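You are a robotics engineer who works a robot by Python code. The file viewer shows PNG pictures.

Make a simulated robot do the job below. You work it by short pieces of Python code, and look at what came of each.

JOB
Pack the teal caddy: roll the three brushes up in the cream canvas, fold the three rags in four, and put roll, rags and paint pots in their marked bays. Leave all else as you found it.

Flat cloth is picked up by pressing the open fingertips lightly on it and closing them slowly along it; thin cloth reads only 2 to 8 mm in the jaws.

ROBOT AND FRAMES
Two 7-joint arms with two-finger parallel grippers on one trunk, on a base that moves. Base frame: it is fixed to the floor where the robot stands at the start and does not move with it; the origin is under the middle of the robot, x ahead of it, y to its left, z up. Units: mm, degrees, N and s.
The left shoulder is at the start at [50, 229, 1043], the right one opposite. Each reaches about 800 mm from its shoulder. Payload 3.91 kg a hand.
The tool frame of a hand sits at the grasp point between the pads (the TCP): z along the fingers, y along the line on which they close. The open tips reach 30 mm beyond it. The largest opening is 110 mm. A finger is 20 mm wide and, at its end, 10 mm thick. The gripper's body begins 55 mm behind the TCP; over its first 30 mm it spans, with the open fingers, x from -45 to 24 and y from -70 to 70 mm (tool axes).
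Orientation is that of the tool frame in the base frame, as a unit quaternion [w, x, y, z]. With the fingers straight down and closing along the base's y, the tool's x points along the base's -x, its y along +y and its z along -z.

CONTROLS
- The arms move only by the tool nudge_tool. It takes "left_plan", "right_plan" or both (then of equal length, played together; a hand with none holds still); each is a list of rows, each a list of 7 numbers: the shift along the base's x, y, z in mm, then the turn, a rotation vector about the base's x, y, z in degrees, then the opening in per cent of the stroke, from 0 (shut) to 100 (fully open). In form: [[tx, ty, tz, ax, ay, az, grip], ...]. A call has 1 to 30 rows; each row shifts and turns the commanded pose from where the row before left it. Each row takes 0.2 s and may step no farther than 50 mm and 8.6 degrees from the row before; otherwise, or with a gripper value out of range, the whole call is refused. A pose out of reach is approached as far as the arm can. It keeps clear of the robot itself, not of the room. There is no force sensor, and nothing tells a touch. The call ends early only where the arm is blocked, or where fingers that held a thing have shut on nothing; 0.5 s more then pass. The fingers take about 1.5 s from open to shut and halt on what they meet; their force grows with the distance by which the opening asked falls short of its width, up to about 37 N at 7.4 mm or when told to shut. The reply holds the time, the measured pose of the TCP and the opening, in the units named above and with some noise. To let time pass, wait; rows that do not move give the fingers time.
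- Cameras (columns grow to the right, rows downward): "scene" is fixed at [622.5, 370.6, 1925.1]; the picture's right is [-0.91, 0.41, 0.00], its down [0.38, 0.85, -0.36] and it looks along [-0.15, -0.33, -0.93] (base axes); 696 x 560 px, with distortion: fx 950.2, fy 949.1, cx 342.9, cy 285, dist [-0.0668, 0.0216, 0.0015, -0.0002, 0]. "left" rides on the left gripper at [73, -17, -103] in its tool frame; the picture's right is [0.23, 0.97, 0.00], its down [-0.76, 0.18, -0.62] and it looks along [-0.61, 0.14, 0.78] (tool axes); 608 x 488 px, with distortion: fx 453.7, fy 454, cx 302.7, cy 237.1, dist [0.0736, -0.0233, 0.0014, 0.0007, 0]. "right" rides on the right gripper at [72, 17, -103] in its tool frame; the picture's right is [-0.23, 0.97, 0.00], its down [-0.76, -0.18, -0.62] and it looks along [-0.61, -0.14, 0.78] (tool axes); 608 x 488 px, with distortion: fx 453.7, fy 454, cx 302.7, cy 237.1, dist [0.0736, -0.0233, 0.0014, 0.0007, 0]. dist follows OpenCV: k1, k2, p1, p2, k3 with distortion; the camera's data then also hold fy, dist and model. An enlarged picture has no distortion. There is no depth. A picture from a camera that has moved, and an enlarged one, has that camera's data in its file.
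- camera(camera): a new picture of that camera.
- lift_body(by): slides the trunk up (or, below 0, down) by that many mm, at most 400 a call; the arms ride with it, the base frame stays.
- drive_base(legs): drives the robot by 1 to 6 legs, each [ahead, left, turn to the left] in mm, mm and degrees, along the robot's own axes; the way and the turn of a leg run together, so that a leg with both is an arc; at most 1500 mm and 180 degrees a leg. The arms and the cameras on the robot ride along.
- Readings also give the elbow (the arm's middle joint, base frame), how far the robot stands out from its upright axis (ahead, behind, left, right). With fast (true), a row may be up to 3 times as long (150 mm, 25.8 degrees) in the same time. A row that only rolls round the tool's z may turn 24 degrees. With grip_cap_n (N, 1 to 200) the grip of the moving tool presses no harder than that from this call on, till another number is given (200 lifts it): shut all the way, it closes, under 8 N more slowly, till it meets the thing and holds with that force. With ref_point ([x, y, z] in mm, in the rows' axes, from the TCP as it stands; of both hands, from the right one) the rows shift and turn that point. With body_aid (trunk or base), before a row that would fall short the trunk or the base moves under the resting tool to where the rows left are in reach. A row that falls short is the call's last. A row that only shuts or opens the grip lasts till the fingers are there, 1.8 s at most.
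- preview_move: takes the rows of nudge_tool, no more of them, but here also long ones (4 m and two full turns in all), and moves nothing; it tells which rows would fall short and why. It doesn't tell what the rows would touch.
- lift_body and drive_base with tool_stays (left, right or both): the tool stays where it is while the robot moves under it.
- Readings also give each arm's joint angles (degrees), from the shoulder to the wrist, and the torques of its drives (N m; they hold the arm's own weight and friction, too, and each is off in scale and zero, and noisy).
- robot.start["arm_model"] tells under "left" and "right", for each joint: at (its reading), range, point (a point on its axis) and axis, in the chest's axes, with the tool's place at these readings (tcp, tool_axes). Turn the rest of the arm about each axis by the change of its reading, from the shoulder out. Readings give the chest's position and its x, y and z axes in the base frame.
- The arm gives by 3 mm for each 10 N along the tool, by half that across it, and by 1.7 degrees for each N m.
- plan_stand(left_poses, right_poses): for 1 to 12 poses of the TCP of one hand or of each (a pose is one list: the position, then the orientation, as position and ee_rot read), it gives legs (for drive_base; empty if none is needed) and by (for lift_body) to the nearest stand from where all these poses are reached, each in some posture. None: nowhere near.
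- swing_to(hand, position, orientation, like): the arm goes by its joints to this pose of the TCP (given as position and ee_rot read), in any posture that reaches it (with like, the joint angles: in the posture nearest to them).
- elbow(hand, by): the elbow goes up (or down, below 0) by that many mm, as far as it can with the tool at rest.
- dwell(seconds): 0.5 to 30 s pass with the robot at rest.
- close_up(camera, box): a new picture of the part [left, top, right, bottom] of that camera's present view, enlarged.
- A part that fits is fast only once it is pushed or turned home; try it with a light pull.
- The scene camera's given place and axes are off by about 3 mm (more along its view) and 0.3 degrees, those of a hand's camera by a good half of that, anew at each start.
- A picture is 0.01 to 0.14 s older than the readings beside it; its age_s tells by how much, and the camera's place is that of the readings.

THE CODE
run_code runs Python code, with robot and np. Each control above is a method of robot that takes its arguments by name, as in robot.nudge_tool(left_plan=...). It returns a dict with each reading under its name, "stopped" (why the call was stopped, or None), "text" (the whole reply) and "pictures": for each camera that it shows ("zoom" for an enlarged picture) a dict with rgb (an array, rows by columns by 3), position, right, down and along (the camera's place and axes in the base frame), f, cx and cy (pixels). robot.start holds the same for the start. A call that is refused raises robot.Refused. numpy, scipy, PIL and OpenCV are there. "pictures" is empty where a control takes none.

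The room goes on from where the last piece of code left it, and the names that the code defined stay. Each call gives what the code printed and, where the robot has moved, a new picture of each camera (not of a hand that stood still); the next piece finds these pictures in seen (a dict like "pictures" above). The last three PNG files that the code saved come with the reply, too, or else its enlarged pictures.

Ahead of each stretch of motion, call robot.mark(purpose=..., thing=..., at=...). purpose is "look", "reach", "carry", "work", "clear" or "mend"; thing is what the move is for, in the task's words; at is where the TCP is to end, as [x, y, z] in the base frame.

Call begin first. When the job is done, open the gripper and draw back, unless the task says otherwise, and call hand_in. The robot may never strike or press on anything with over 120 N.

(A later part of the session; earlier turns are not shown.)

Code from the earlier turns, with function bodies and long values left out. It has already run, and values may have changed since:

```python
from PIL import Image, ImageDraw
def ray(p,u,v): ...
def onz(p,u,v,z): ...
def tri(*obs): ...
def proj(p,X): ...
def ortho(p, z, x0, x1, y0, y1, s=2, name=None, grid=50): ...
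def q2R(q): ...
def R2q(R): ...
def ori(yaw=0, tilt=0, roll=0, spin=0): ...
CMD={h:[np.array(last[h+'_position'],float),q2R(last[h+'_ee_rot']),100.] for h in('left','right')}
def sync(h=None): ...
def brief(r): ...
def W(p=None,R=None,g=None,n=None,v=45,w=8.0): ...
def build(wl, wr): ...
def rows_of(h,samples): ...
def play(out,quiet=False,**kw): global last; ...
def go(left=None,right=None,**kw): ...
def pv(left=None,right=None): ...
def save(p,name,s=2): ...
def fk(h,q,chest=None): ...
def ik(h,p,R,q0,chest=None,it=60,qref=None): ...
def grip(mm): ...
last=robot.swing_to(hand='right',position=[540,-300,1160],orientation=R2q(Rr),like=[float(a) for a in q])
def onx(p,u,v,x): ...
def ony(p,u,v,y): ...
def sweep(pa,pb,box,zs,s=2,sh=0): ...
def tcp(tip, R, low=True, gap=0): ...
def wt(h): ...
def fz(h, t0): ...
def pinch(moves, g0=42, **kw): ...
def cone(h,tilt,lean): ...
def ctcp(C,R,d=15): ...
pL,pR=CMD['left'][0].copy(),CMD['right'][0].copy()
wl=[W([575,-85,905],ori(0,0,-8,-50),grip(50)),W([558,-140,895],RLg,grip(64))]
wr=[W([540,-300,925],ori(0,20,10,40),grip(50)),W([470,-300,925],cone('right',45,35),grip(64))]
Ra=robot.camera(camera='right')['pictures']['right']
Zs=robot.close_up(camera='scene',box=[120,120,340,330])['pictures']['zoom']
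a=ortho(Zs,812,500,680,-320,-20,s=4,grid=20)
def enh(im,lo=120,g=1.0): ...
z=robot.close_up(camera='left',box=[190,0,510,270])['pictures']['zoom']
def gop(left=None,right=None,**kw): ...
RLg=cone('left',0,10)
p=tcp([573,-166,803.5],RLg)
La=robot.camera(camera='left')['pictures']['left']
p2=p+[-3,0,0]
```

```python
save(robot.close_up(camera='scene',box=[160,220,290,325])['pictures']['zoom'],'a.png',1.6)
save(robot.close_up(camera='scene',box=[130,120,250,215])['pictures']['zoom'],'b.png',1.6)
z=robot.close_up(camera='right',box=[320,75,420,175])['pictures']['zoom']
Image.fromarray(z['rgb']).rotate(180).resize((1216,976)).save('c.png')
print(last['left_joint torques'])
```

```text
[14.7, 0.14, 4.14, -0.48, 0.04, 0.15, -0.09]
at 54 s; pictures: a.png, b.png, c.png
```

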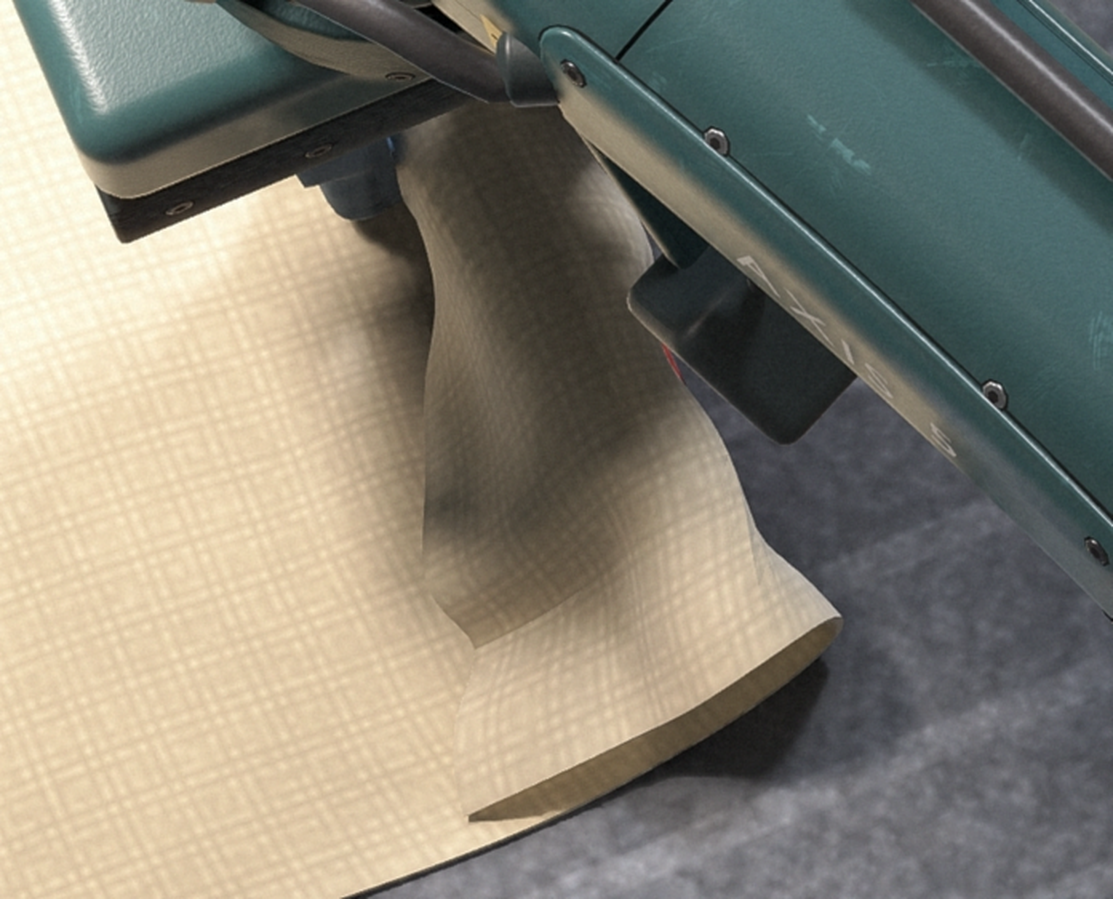

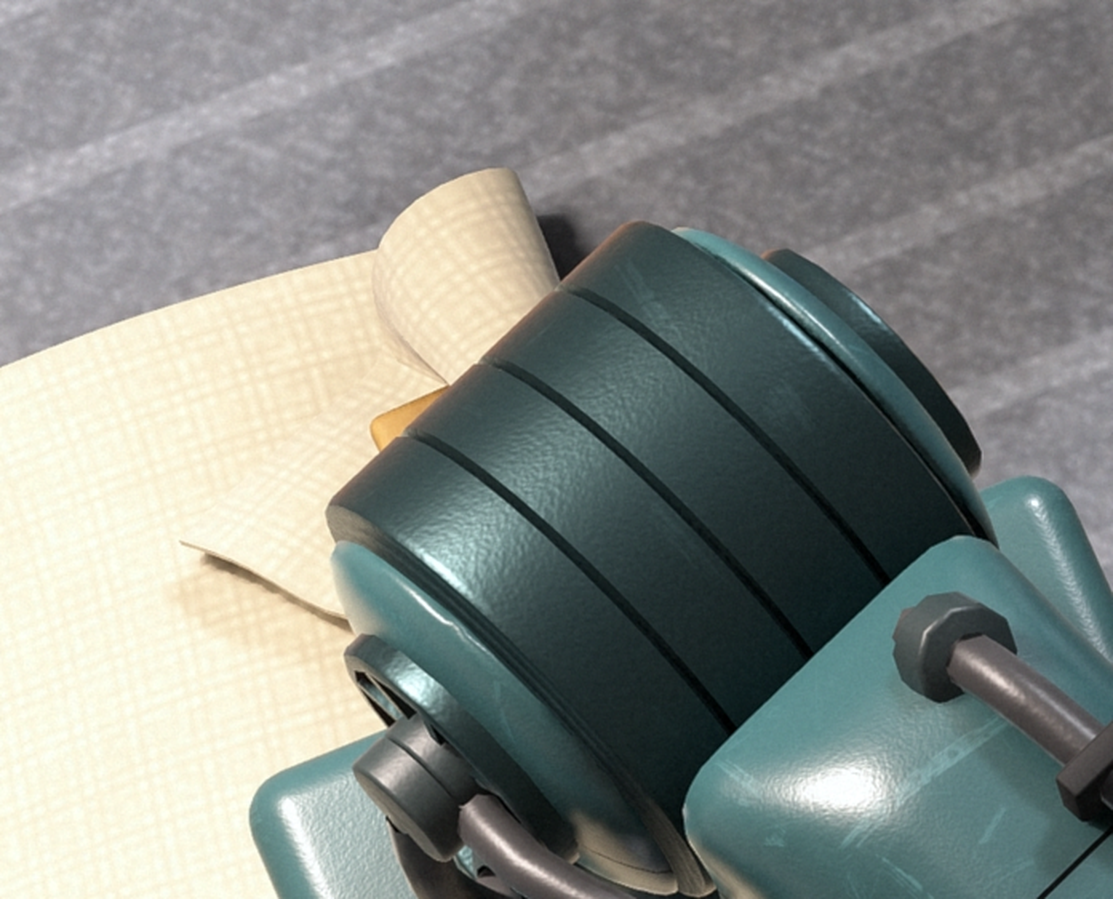

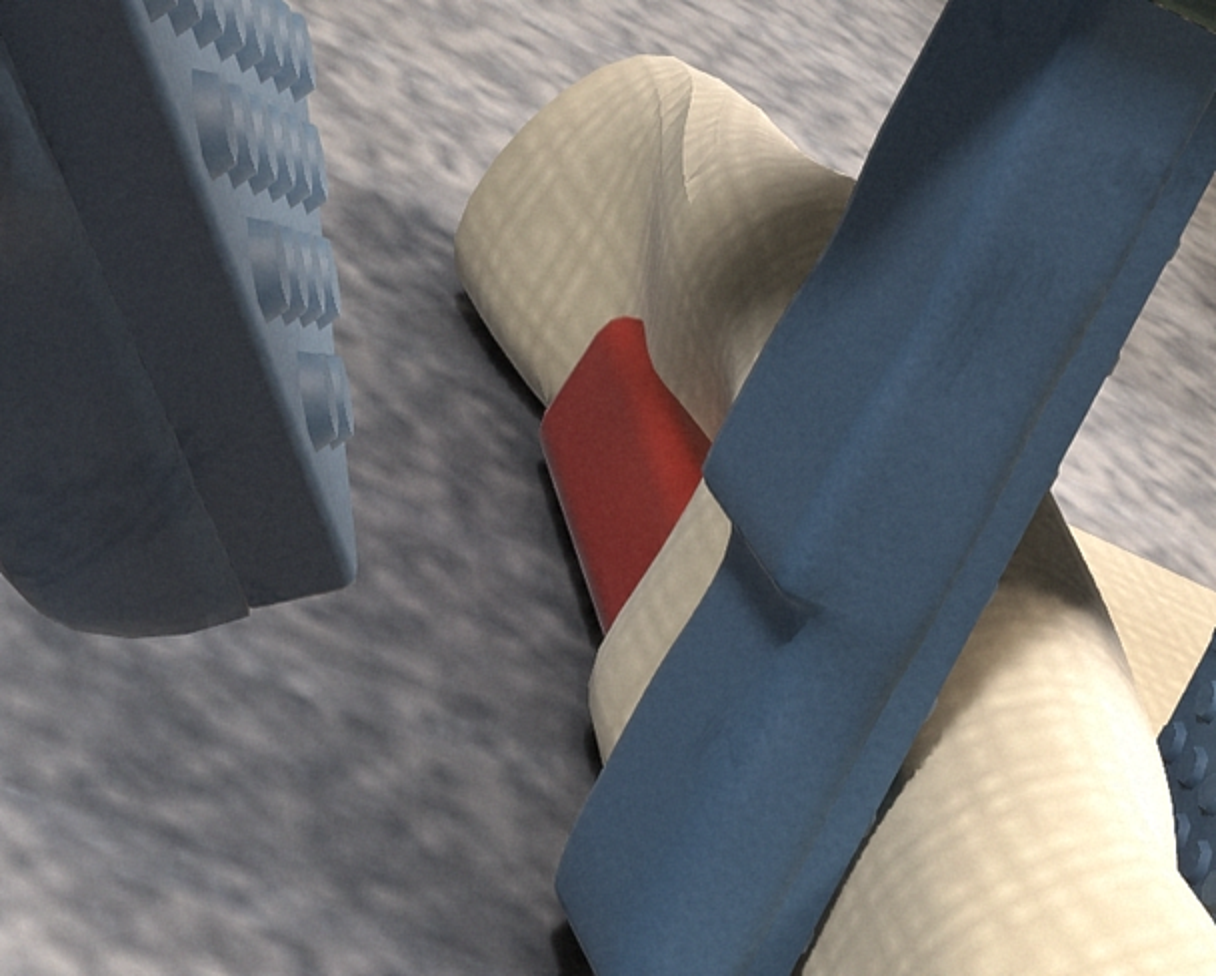

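```python
LEAN=40;YG={'left':-135,'right':-215}
def cpose(h,tilt,ret=0,C=(535,915),y=None,lean=None):
    R=cone(h,tilt,LEAN if lean is None else lean)
    return ctcp([C[0],YG[h] if y is None else y,C[1]],R,15+ret),R
def cw(h,tilt,ret=0,g=None,C=(535,915),**k):
    p,R=cpose(h,tilt,ret,C);return W(p,R,None if g is None else grip(g),**k)
for cx in(520,535):
    C=(cx,915)
    print(cx);pv(right=[cw('right',60,25,64,C),cw('right',90,25,64,C),cw('right',90,0,64,C)]+[cw('right',t,0,64,C) for t in(45,0,-45,-90)]+[cw('right',-90,30,64,C)])
```

```text
520
33 rows; every row is in reach
535
33 rows; right hand would fall short: row 17 (row 17: joint 5, 6 at its end (1 is at the shoulder); short by 4.0 mm and 1.0 degrees; the last pose is in reach with the trunk moved by -50.0 mm; with body_aid the robot looks for a place from which the rows are in reach)
at 54 s; pictures: scene
```

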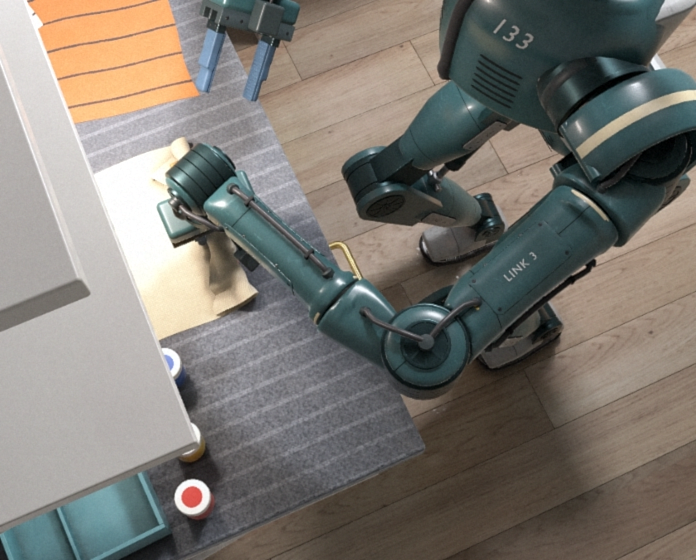

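```python
C0=(520,915)
robot.mark(purpose='work',thing='roll the brushes up in the cream canvas',at=[548,-161,936])
r=gop([W([568,-161,860],v=12),W([548,-161,936],v=18)],[cw('right',55,45,66,C0),cw('right',90,32,66,C0)],grip_cap_n=10)
def shots(hs=('left','right'),box=[120,110,360,340]):
    out={}
    for h,n in zip(hs,'ab'):
        out[h]=robot.camera(camera=h)['pictures'][h];save(out[h],n+'.png',1.8)
    if box: out['z']=robot.close_up(camera='scene',box=box)['pictures']['zoom'];save(out['z'],'c.png',1.5)
    return out
P=shots()
```

```text
8 rows; right hand would fall short: row 4, 5, 6, 7, 8 (row 4: joint 4 at its end (1 is at the shoulder); short by 6.0 mm and 7.0 degrees; another posture of the arm reaches the last pose; with body_aid the robot looks for a place from which the rows are in reach)
NOT RUN
at 54 s; pictures: scene, a.png, b.png, c.png
```

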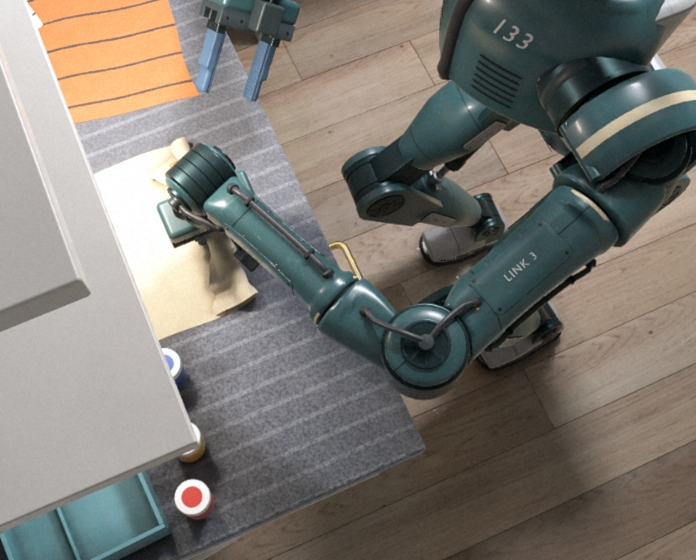

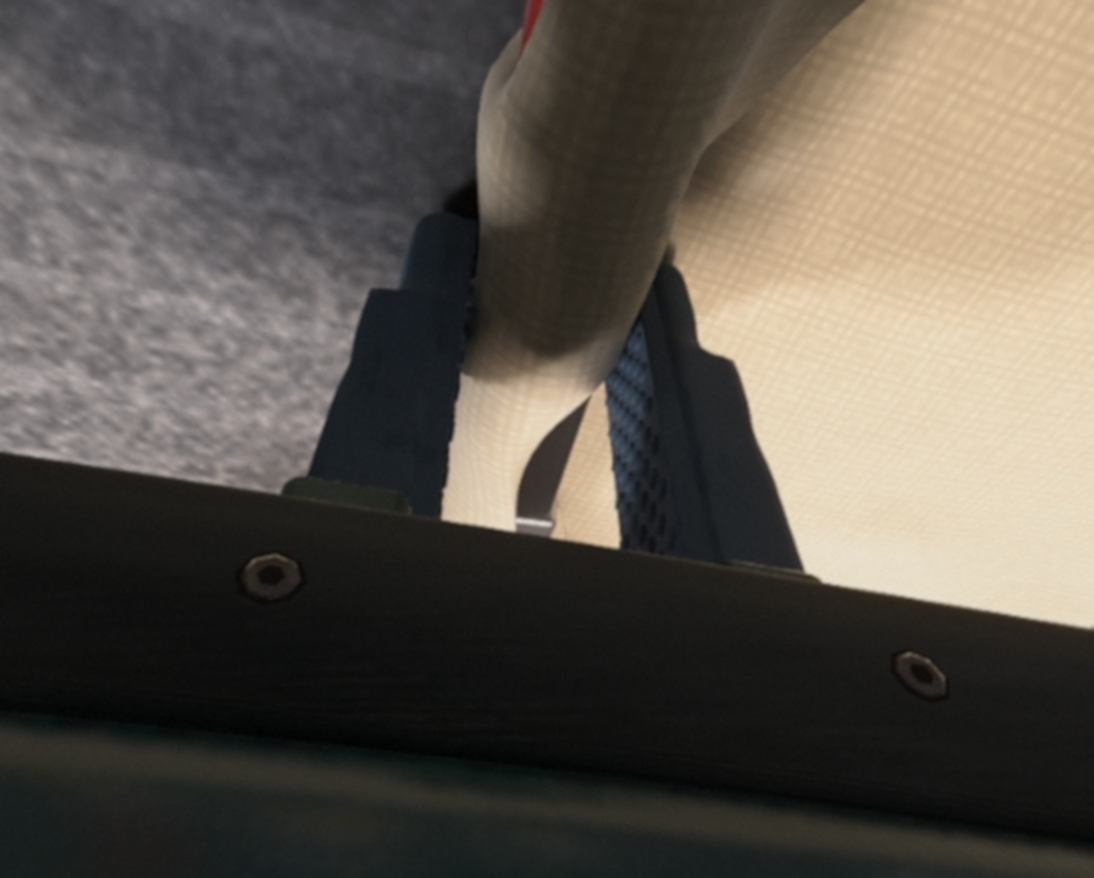

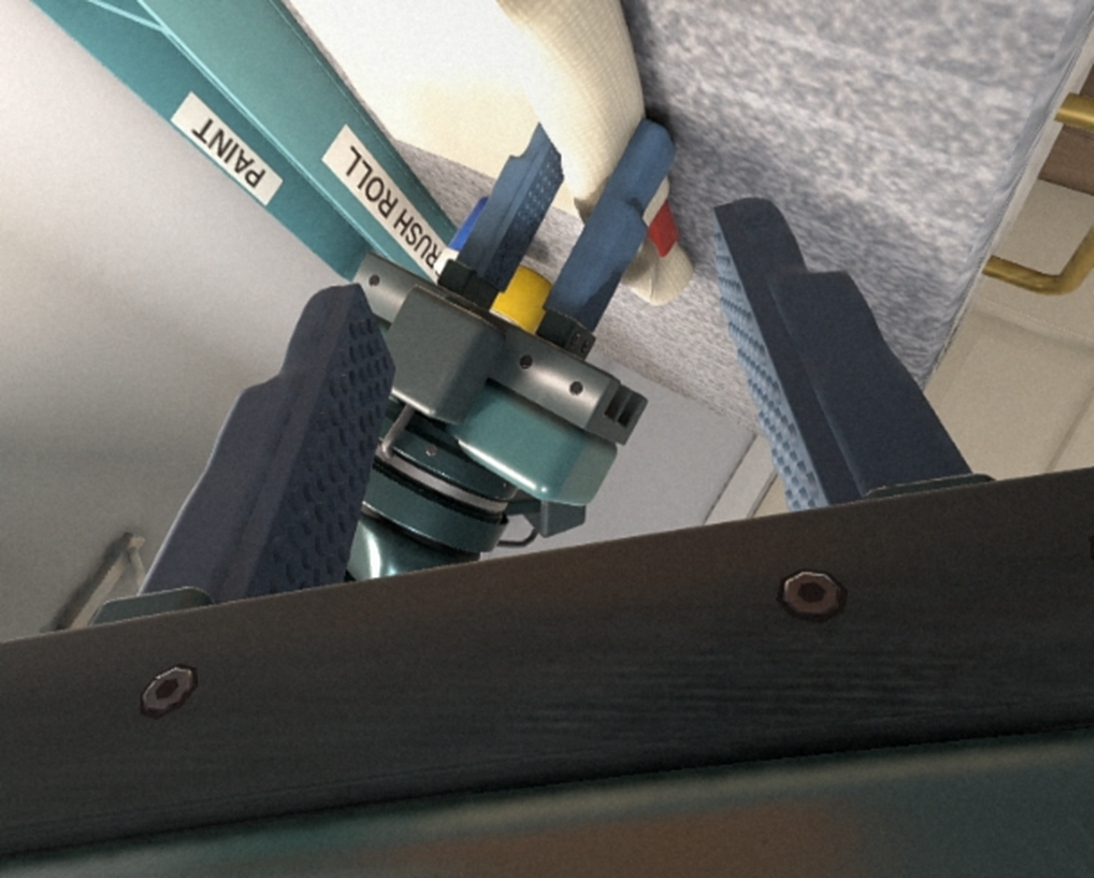

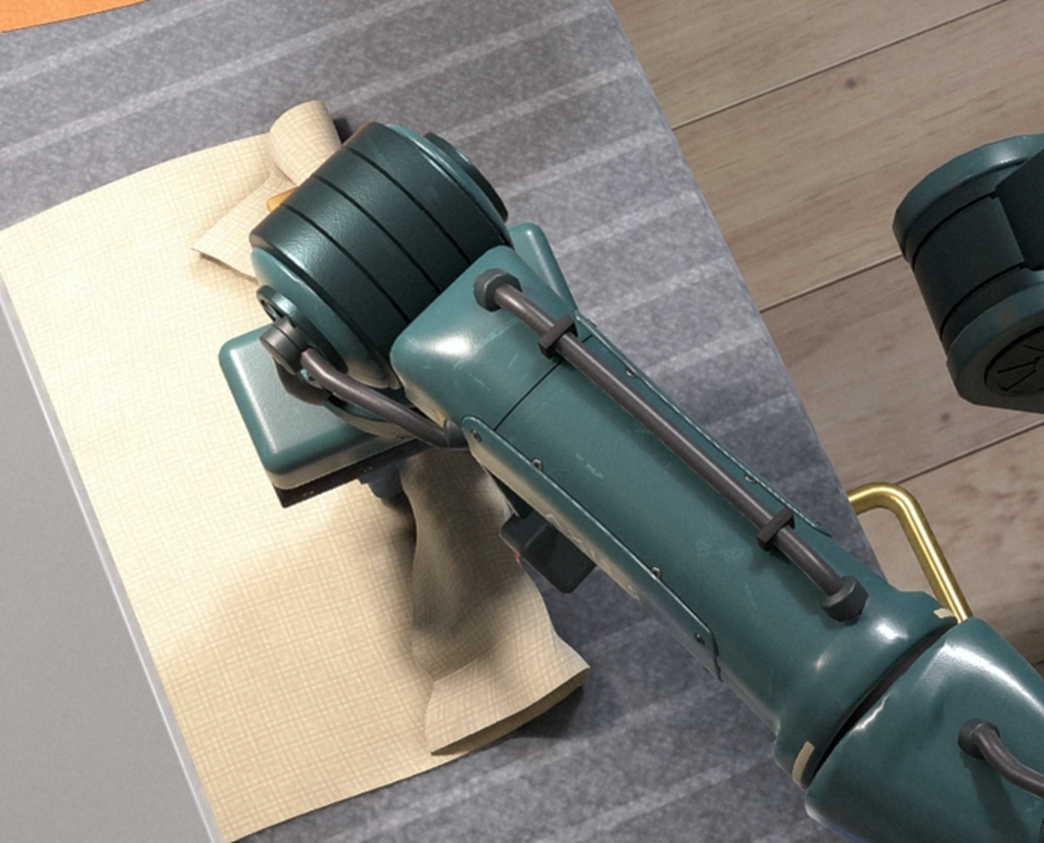

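```python
C1=(528,915)
r=gop([W([568,-161,860],v=12),W([556,-161,936],v=18)],[cw('right',55,32,66,C1),cw('right',90,27,66,C1)],grip_cap_n=10)
if r:P=shots()
```

```text
8 rows; every row is in reach
t 56.4 stopped None
 left [555.9, -160.5, 936.0] (cmd [556.0, -161.0, 936.0], ang err 0.3) gap 25.8 J [93, 20, -79, 90, 96, -93, -19] elbow [438.1, 141.0, 1059.9]
 right [495.9, -242.7, 915.7] (cmd [495.8, -242.0, 915.0], ang err 0.4) gap 65.3 J [51, 58, -82, 140, -32, -40, 1] elbow [282.0, -656.9, 931.0]
 base [88.9, -173.8, -0.1] chest [89.8, -175.1, 1042.2]
at 57 s; pictures: scene, right, left, a.png, b.png, c.png
```

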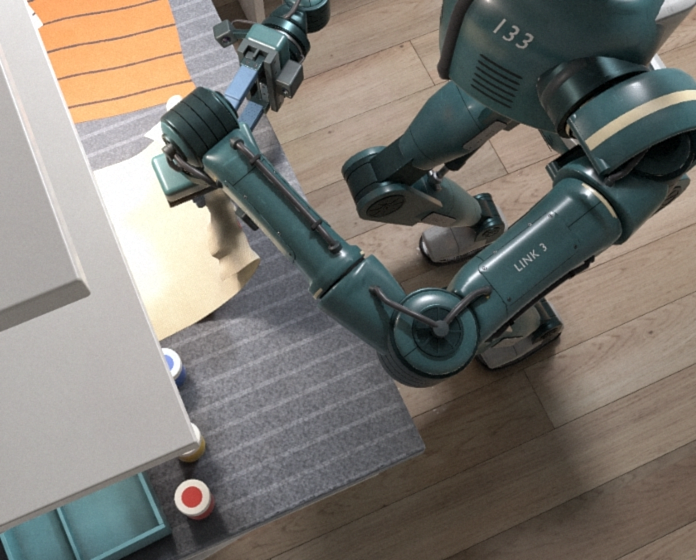

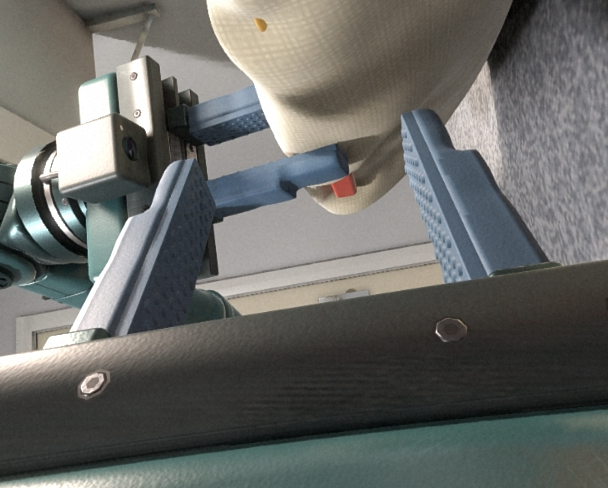

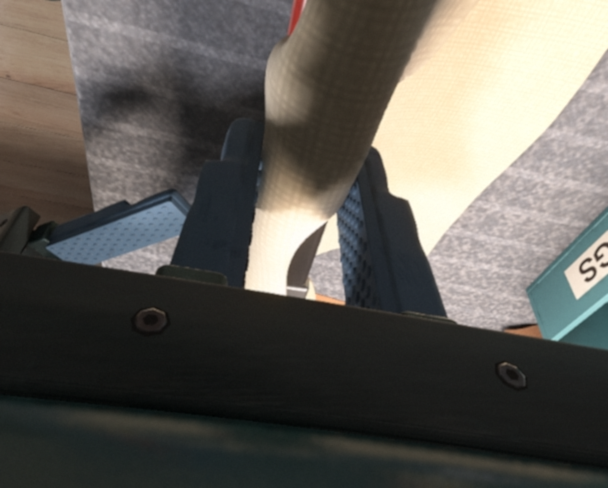

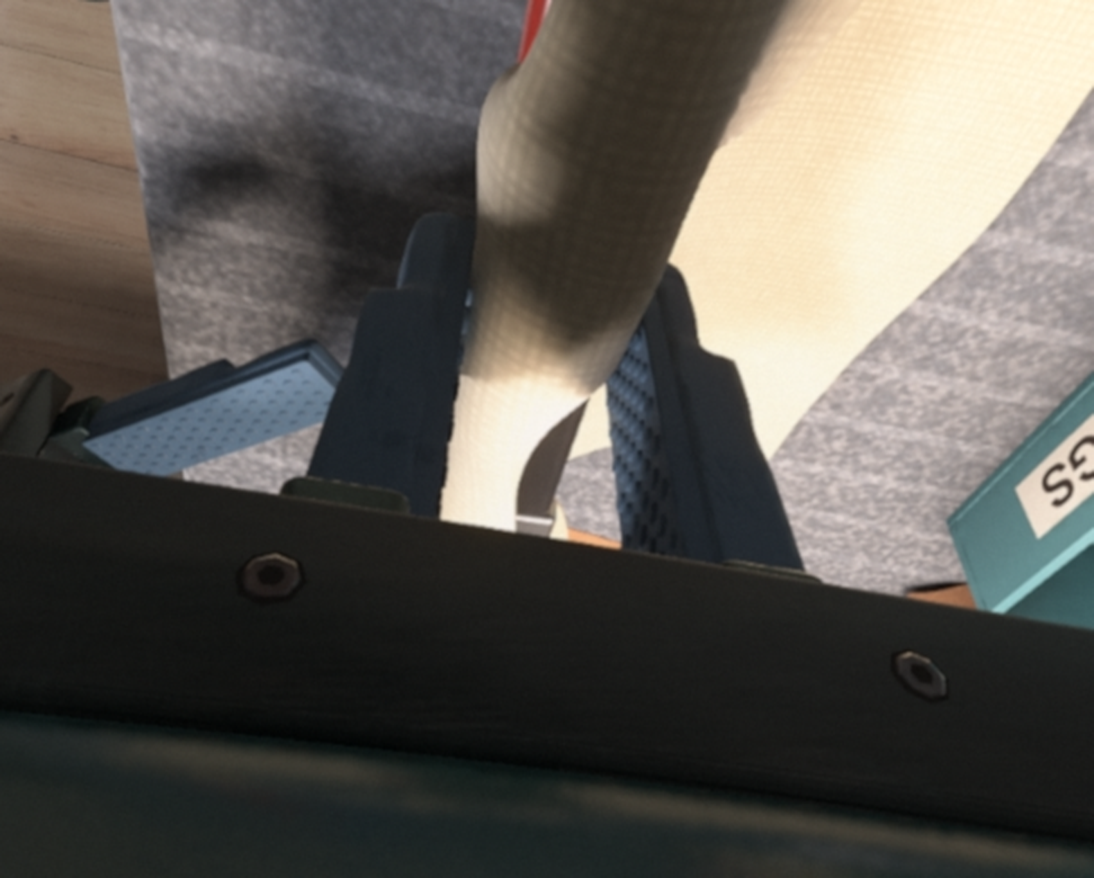

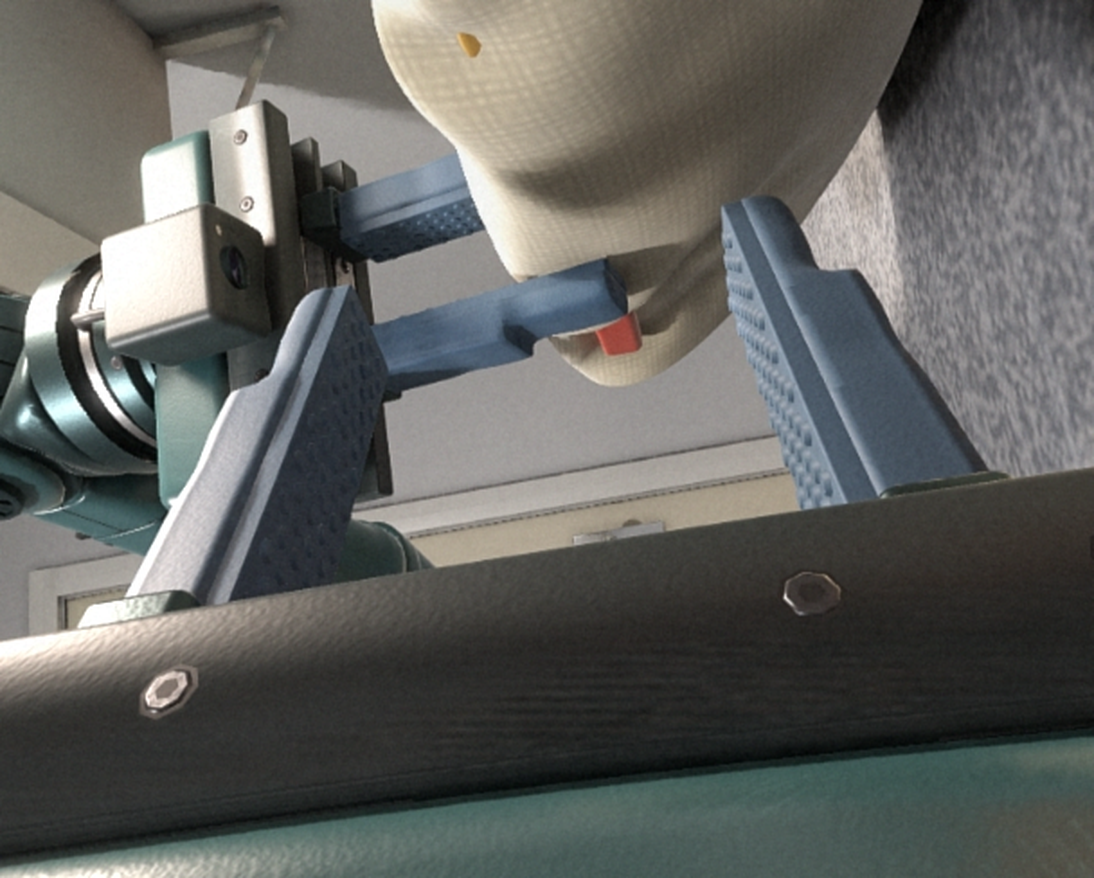

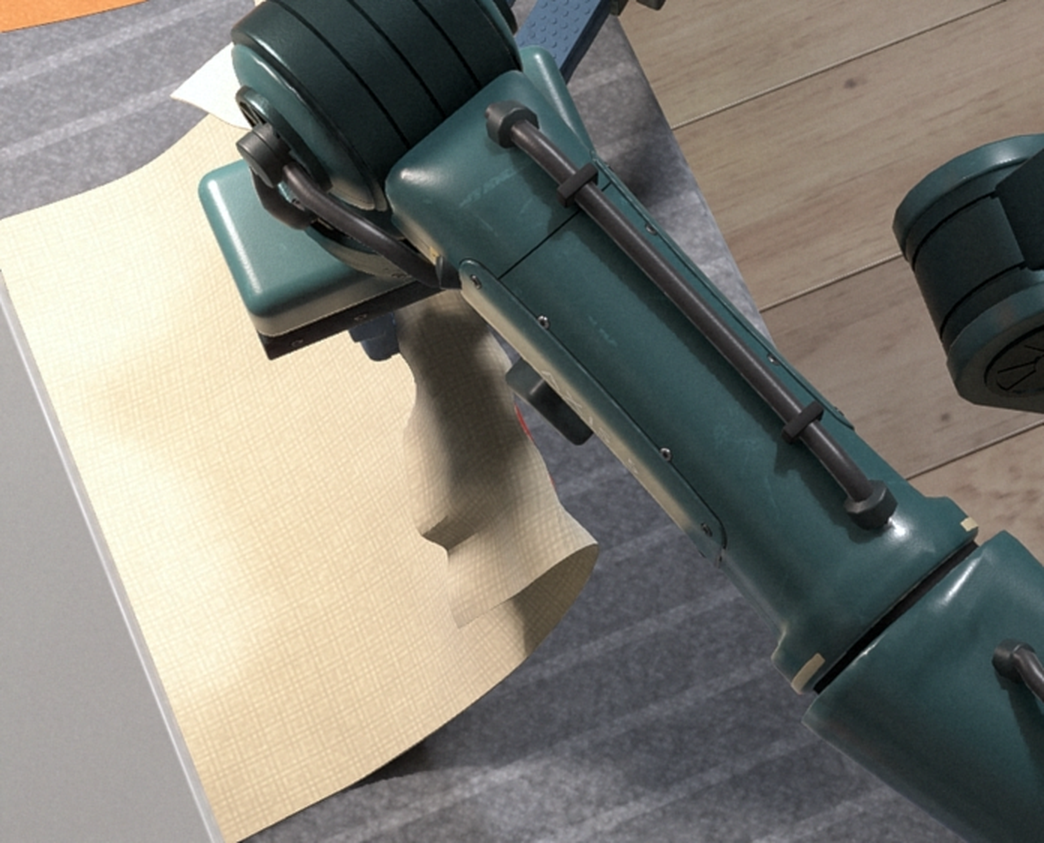

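```python
Ra=P['right']
for uv in[(261,24),(208,10),(235,62),(260,95),(284,150),(300,105),(345,185),(338,148)]:
    print(uv,[onx(Ra,*uv,x).round().tolist() for x in(543,556)])
def vplane(p,x,y0,y1,z0,z1,s=3,grid=20,name=None):
    # view of plane x=const as seen from the robot (left=+y, up=+z)
    q=dict(p);T=np.array([[0,0,1],[0,1,0],[-1,0,0]],float)
    for k in('position','right','down','along'):q[k]=T@np.array(p[k])
    return ortho(q,-x,z0,z1,y0,y1,s=s,grid=grid,name=name)
vplane(Ra,550,-320,-20,800,1000,s=4,name='a.png');
```

```text
(261, 24) [[543.0, -260.0, 917.0], [556.0, -243.0, 920.0]]
(208, 10) [[543.0, -269.0, 928.0], [556.0, -254.0, 932.0]]
(235, 62) [[543.0, -247.0, 928.0], [556.0, -228.0, 933.0]]
(260, 95) [[543.0, -227.0, 926.0], [556.0, -205.0, 931.0]]
(284, 150) [[543.0, -178.0, 928.0], [556.0, -149.0, 933.0]]
(300, 105) [[543.0, -214.0, 915.0], [556.0, -190.0, 917.0]]
(345, 185) [[543.0, -112.0, 907.0], [556.0, -71.0, 908.0]]
(338, 148) [[543.0, -168.0, 905.0], [556.0, -136.0, 906.0]]
at 57 s; pictures: a.png
```

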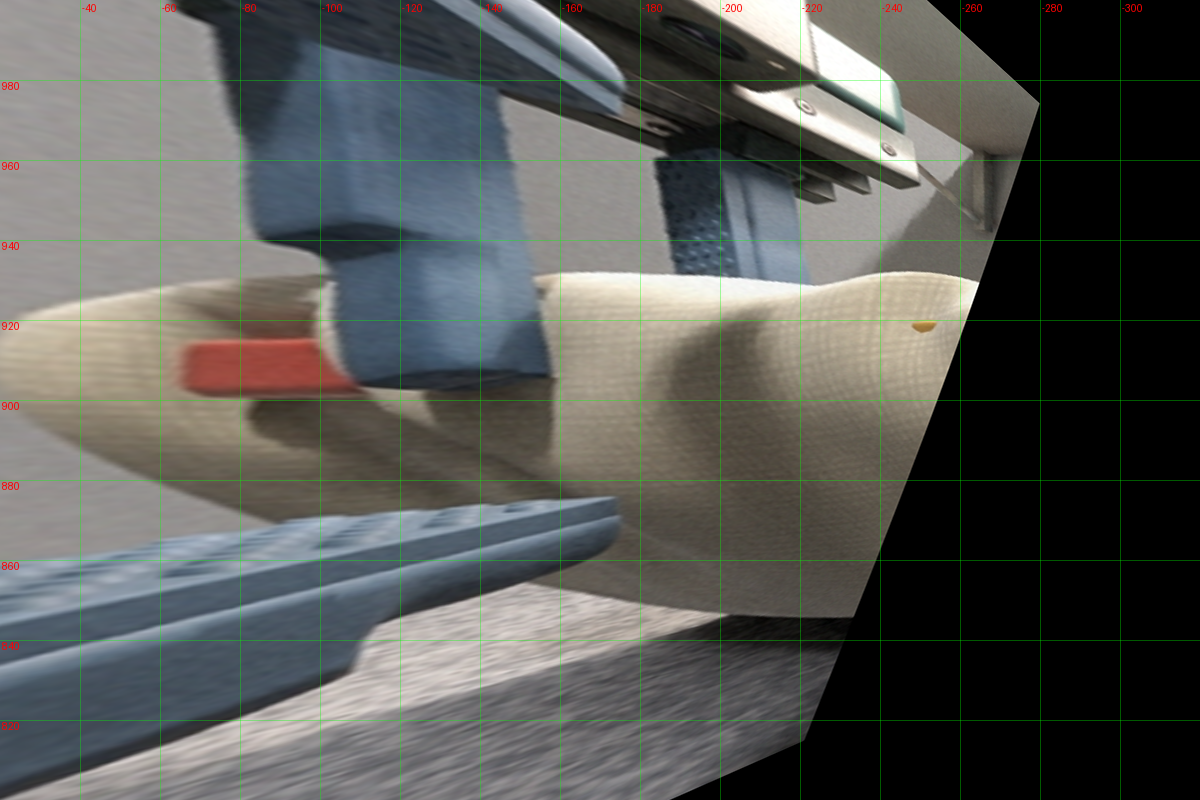

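```python
C0=(522,917)
r=gop([W([522,-161,936],v=12)],[cw('right',90,-3,66,C0,v=12)],quiet=True)
if r:
    r=go(right=[W(g=grip(56)),W(g=grip(46)),W(g=grip(38)),W(g=0)],grip_cap_n=6)
    P=shots()
```

```text
3 rows; every row is in reach
t 61.2 stopped None
 left [521.7, -160.8, 936.8] (cmd [522.0, -161.0, 936.0], ang err 0.4) gap 26.2 J [93, 22, -79, 98, 97, -92, -13] elbow [434.0, 153.1, 1063.1]
 right [513.0, -223.7, 916.4] (cmd [512.8, -222.7, 917.0], ang err 0.4) gap 24.5 J [54, 53, -82, 136, -29, -42, -2] elbow [303.9, -638.8, 924.0]
 base [88.9, -173.8, -0.1] chest [89.8, -175.3, 1042.5]
at 61 s; pictures: scene, right, left, a.png, b.png, c.png
```

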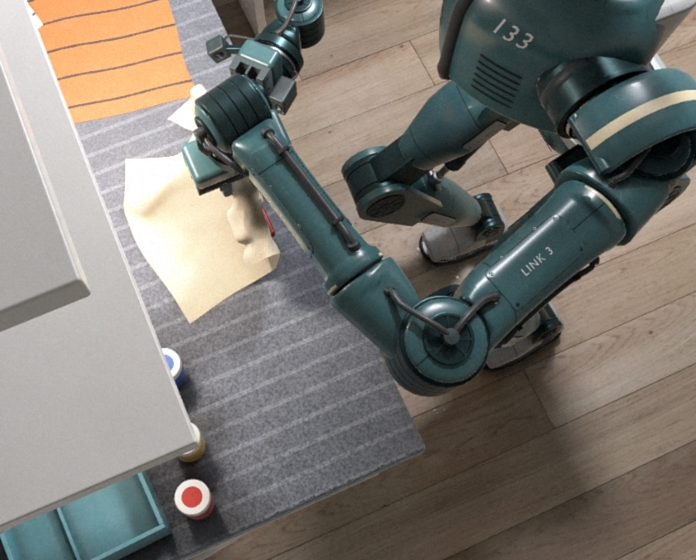

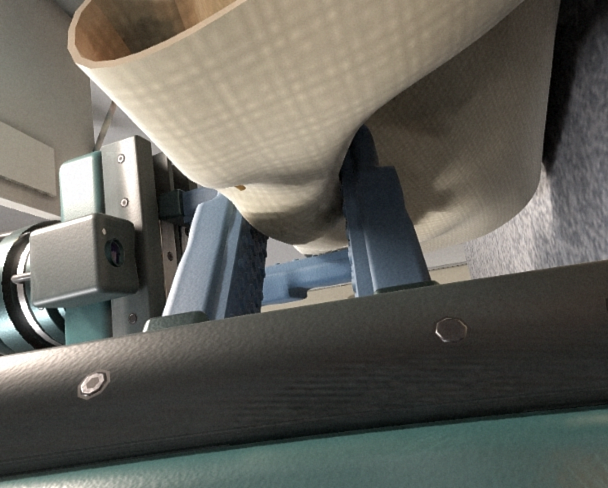

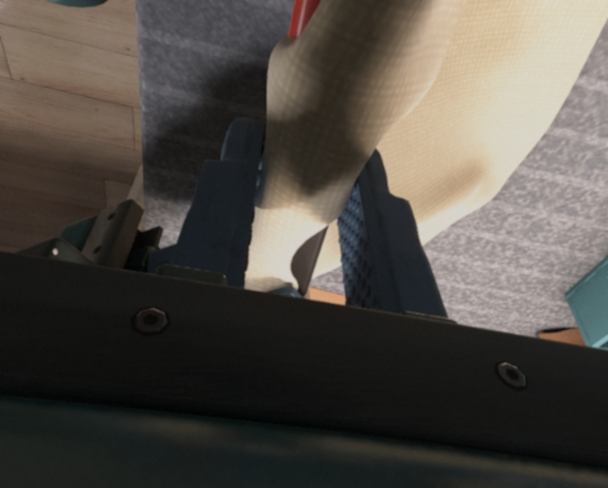

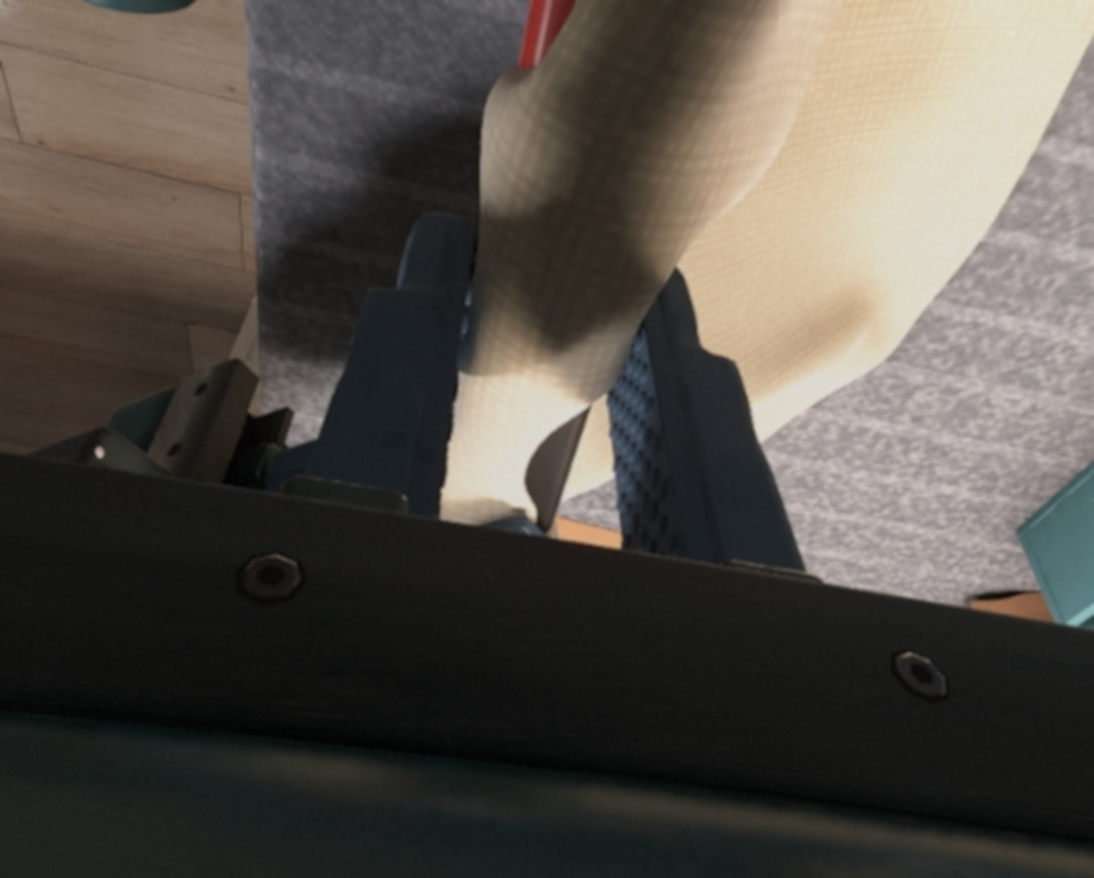

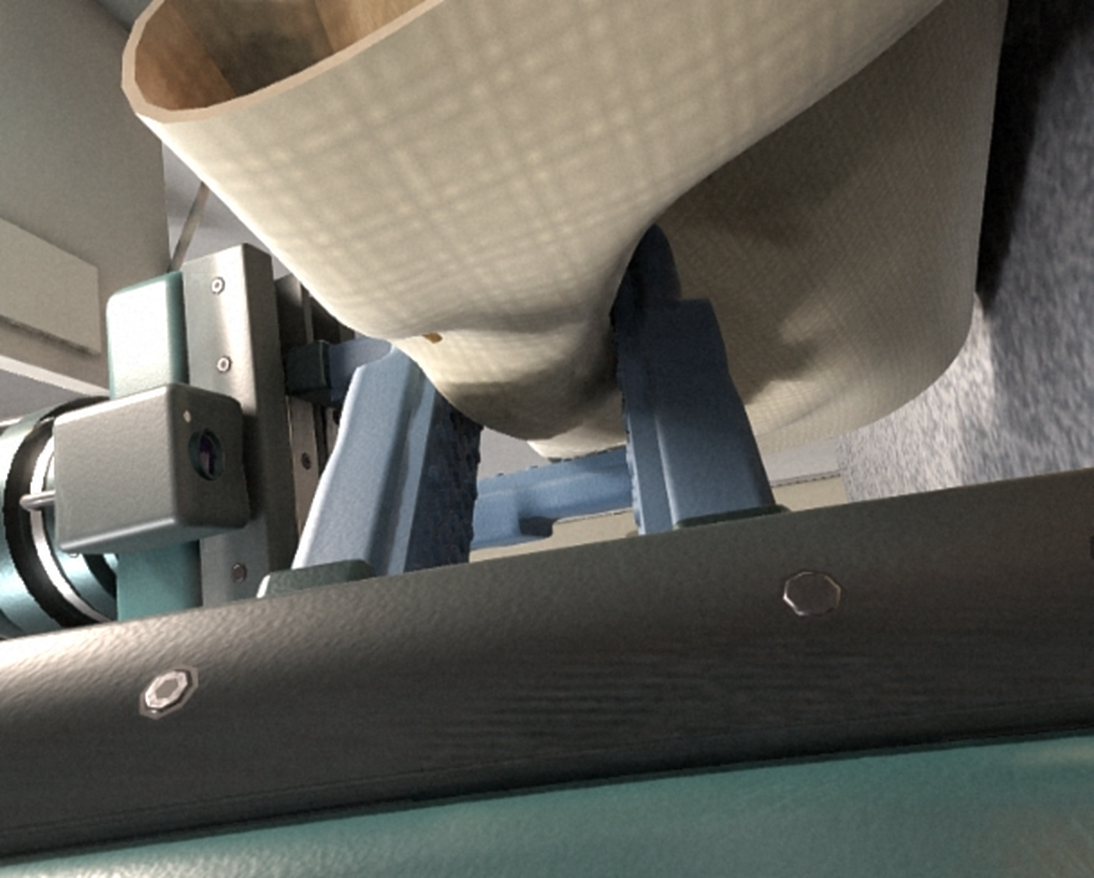

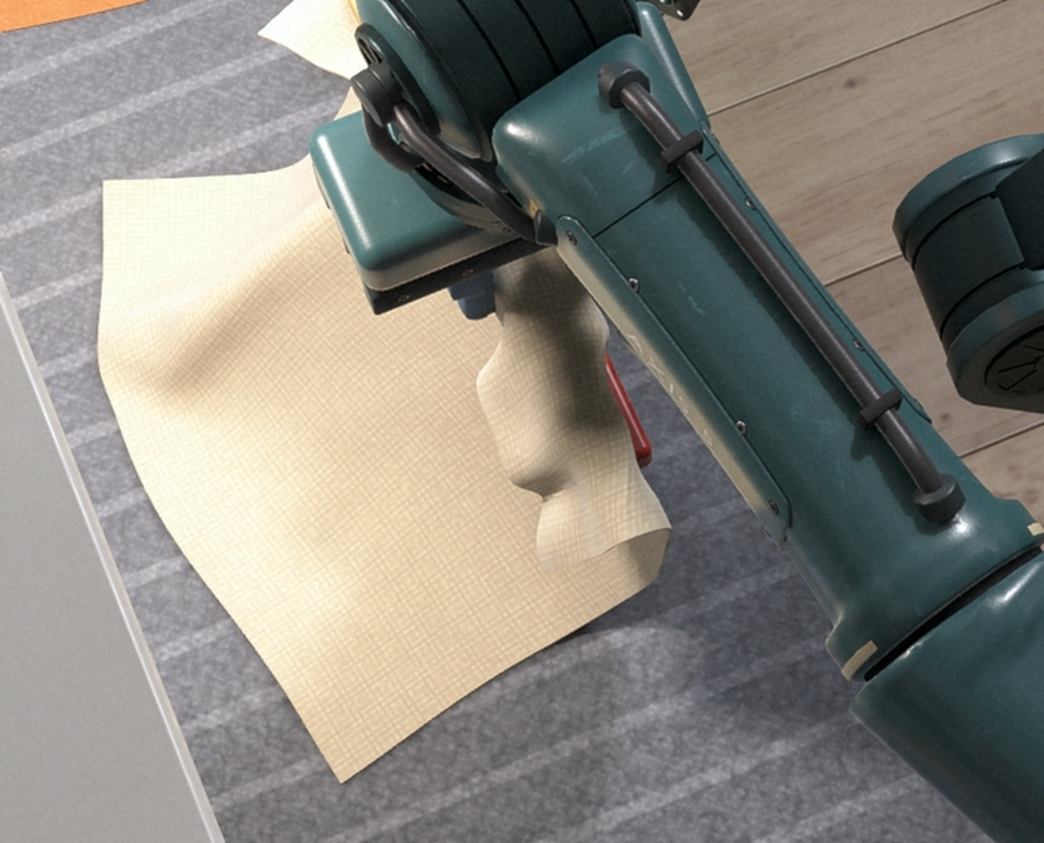

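```python
r=go(left=[W(g=grip(36)),W(g=grip(48)),W(g=grip(60))])
P=shots()
```

```text
t 62.9 stopped None
 left [521.7, -160.6, 936.3] (cmd [522.0, -161.0, 936.0], ang err 0.4) gap 60.2 J [93, 22, -79, 98, 97, -92, -13] elbow [434.0, 153.1, 1063.1]
 right [512.8, -223.5, 917.1] (cmd [512.8, -222.7, 917.0], ang err 0.3) gap 22.8 J [54, 53, -82, 136, -29, -42, -2] elbow [305.1, -639.0, 924.0]
 base [88.9, -173.8, -0.1] chest [89.8, -175.2, 1042.5]
at 63 s; pictures: scene, left, a.png, b.png, c.png
```

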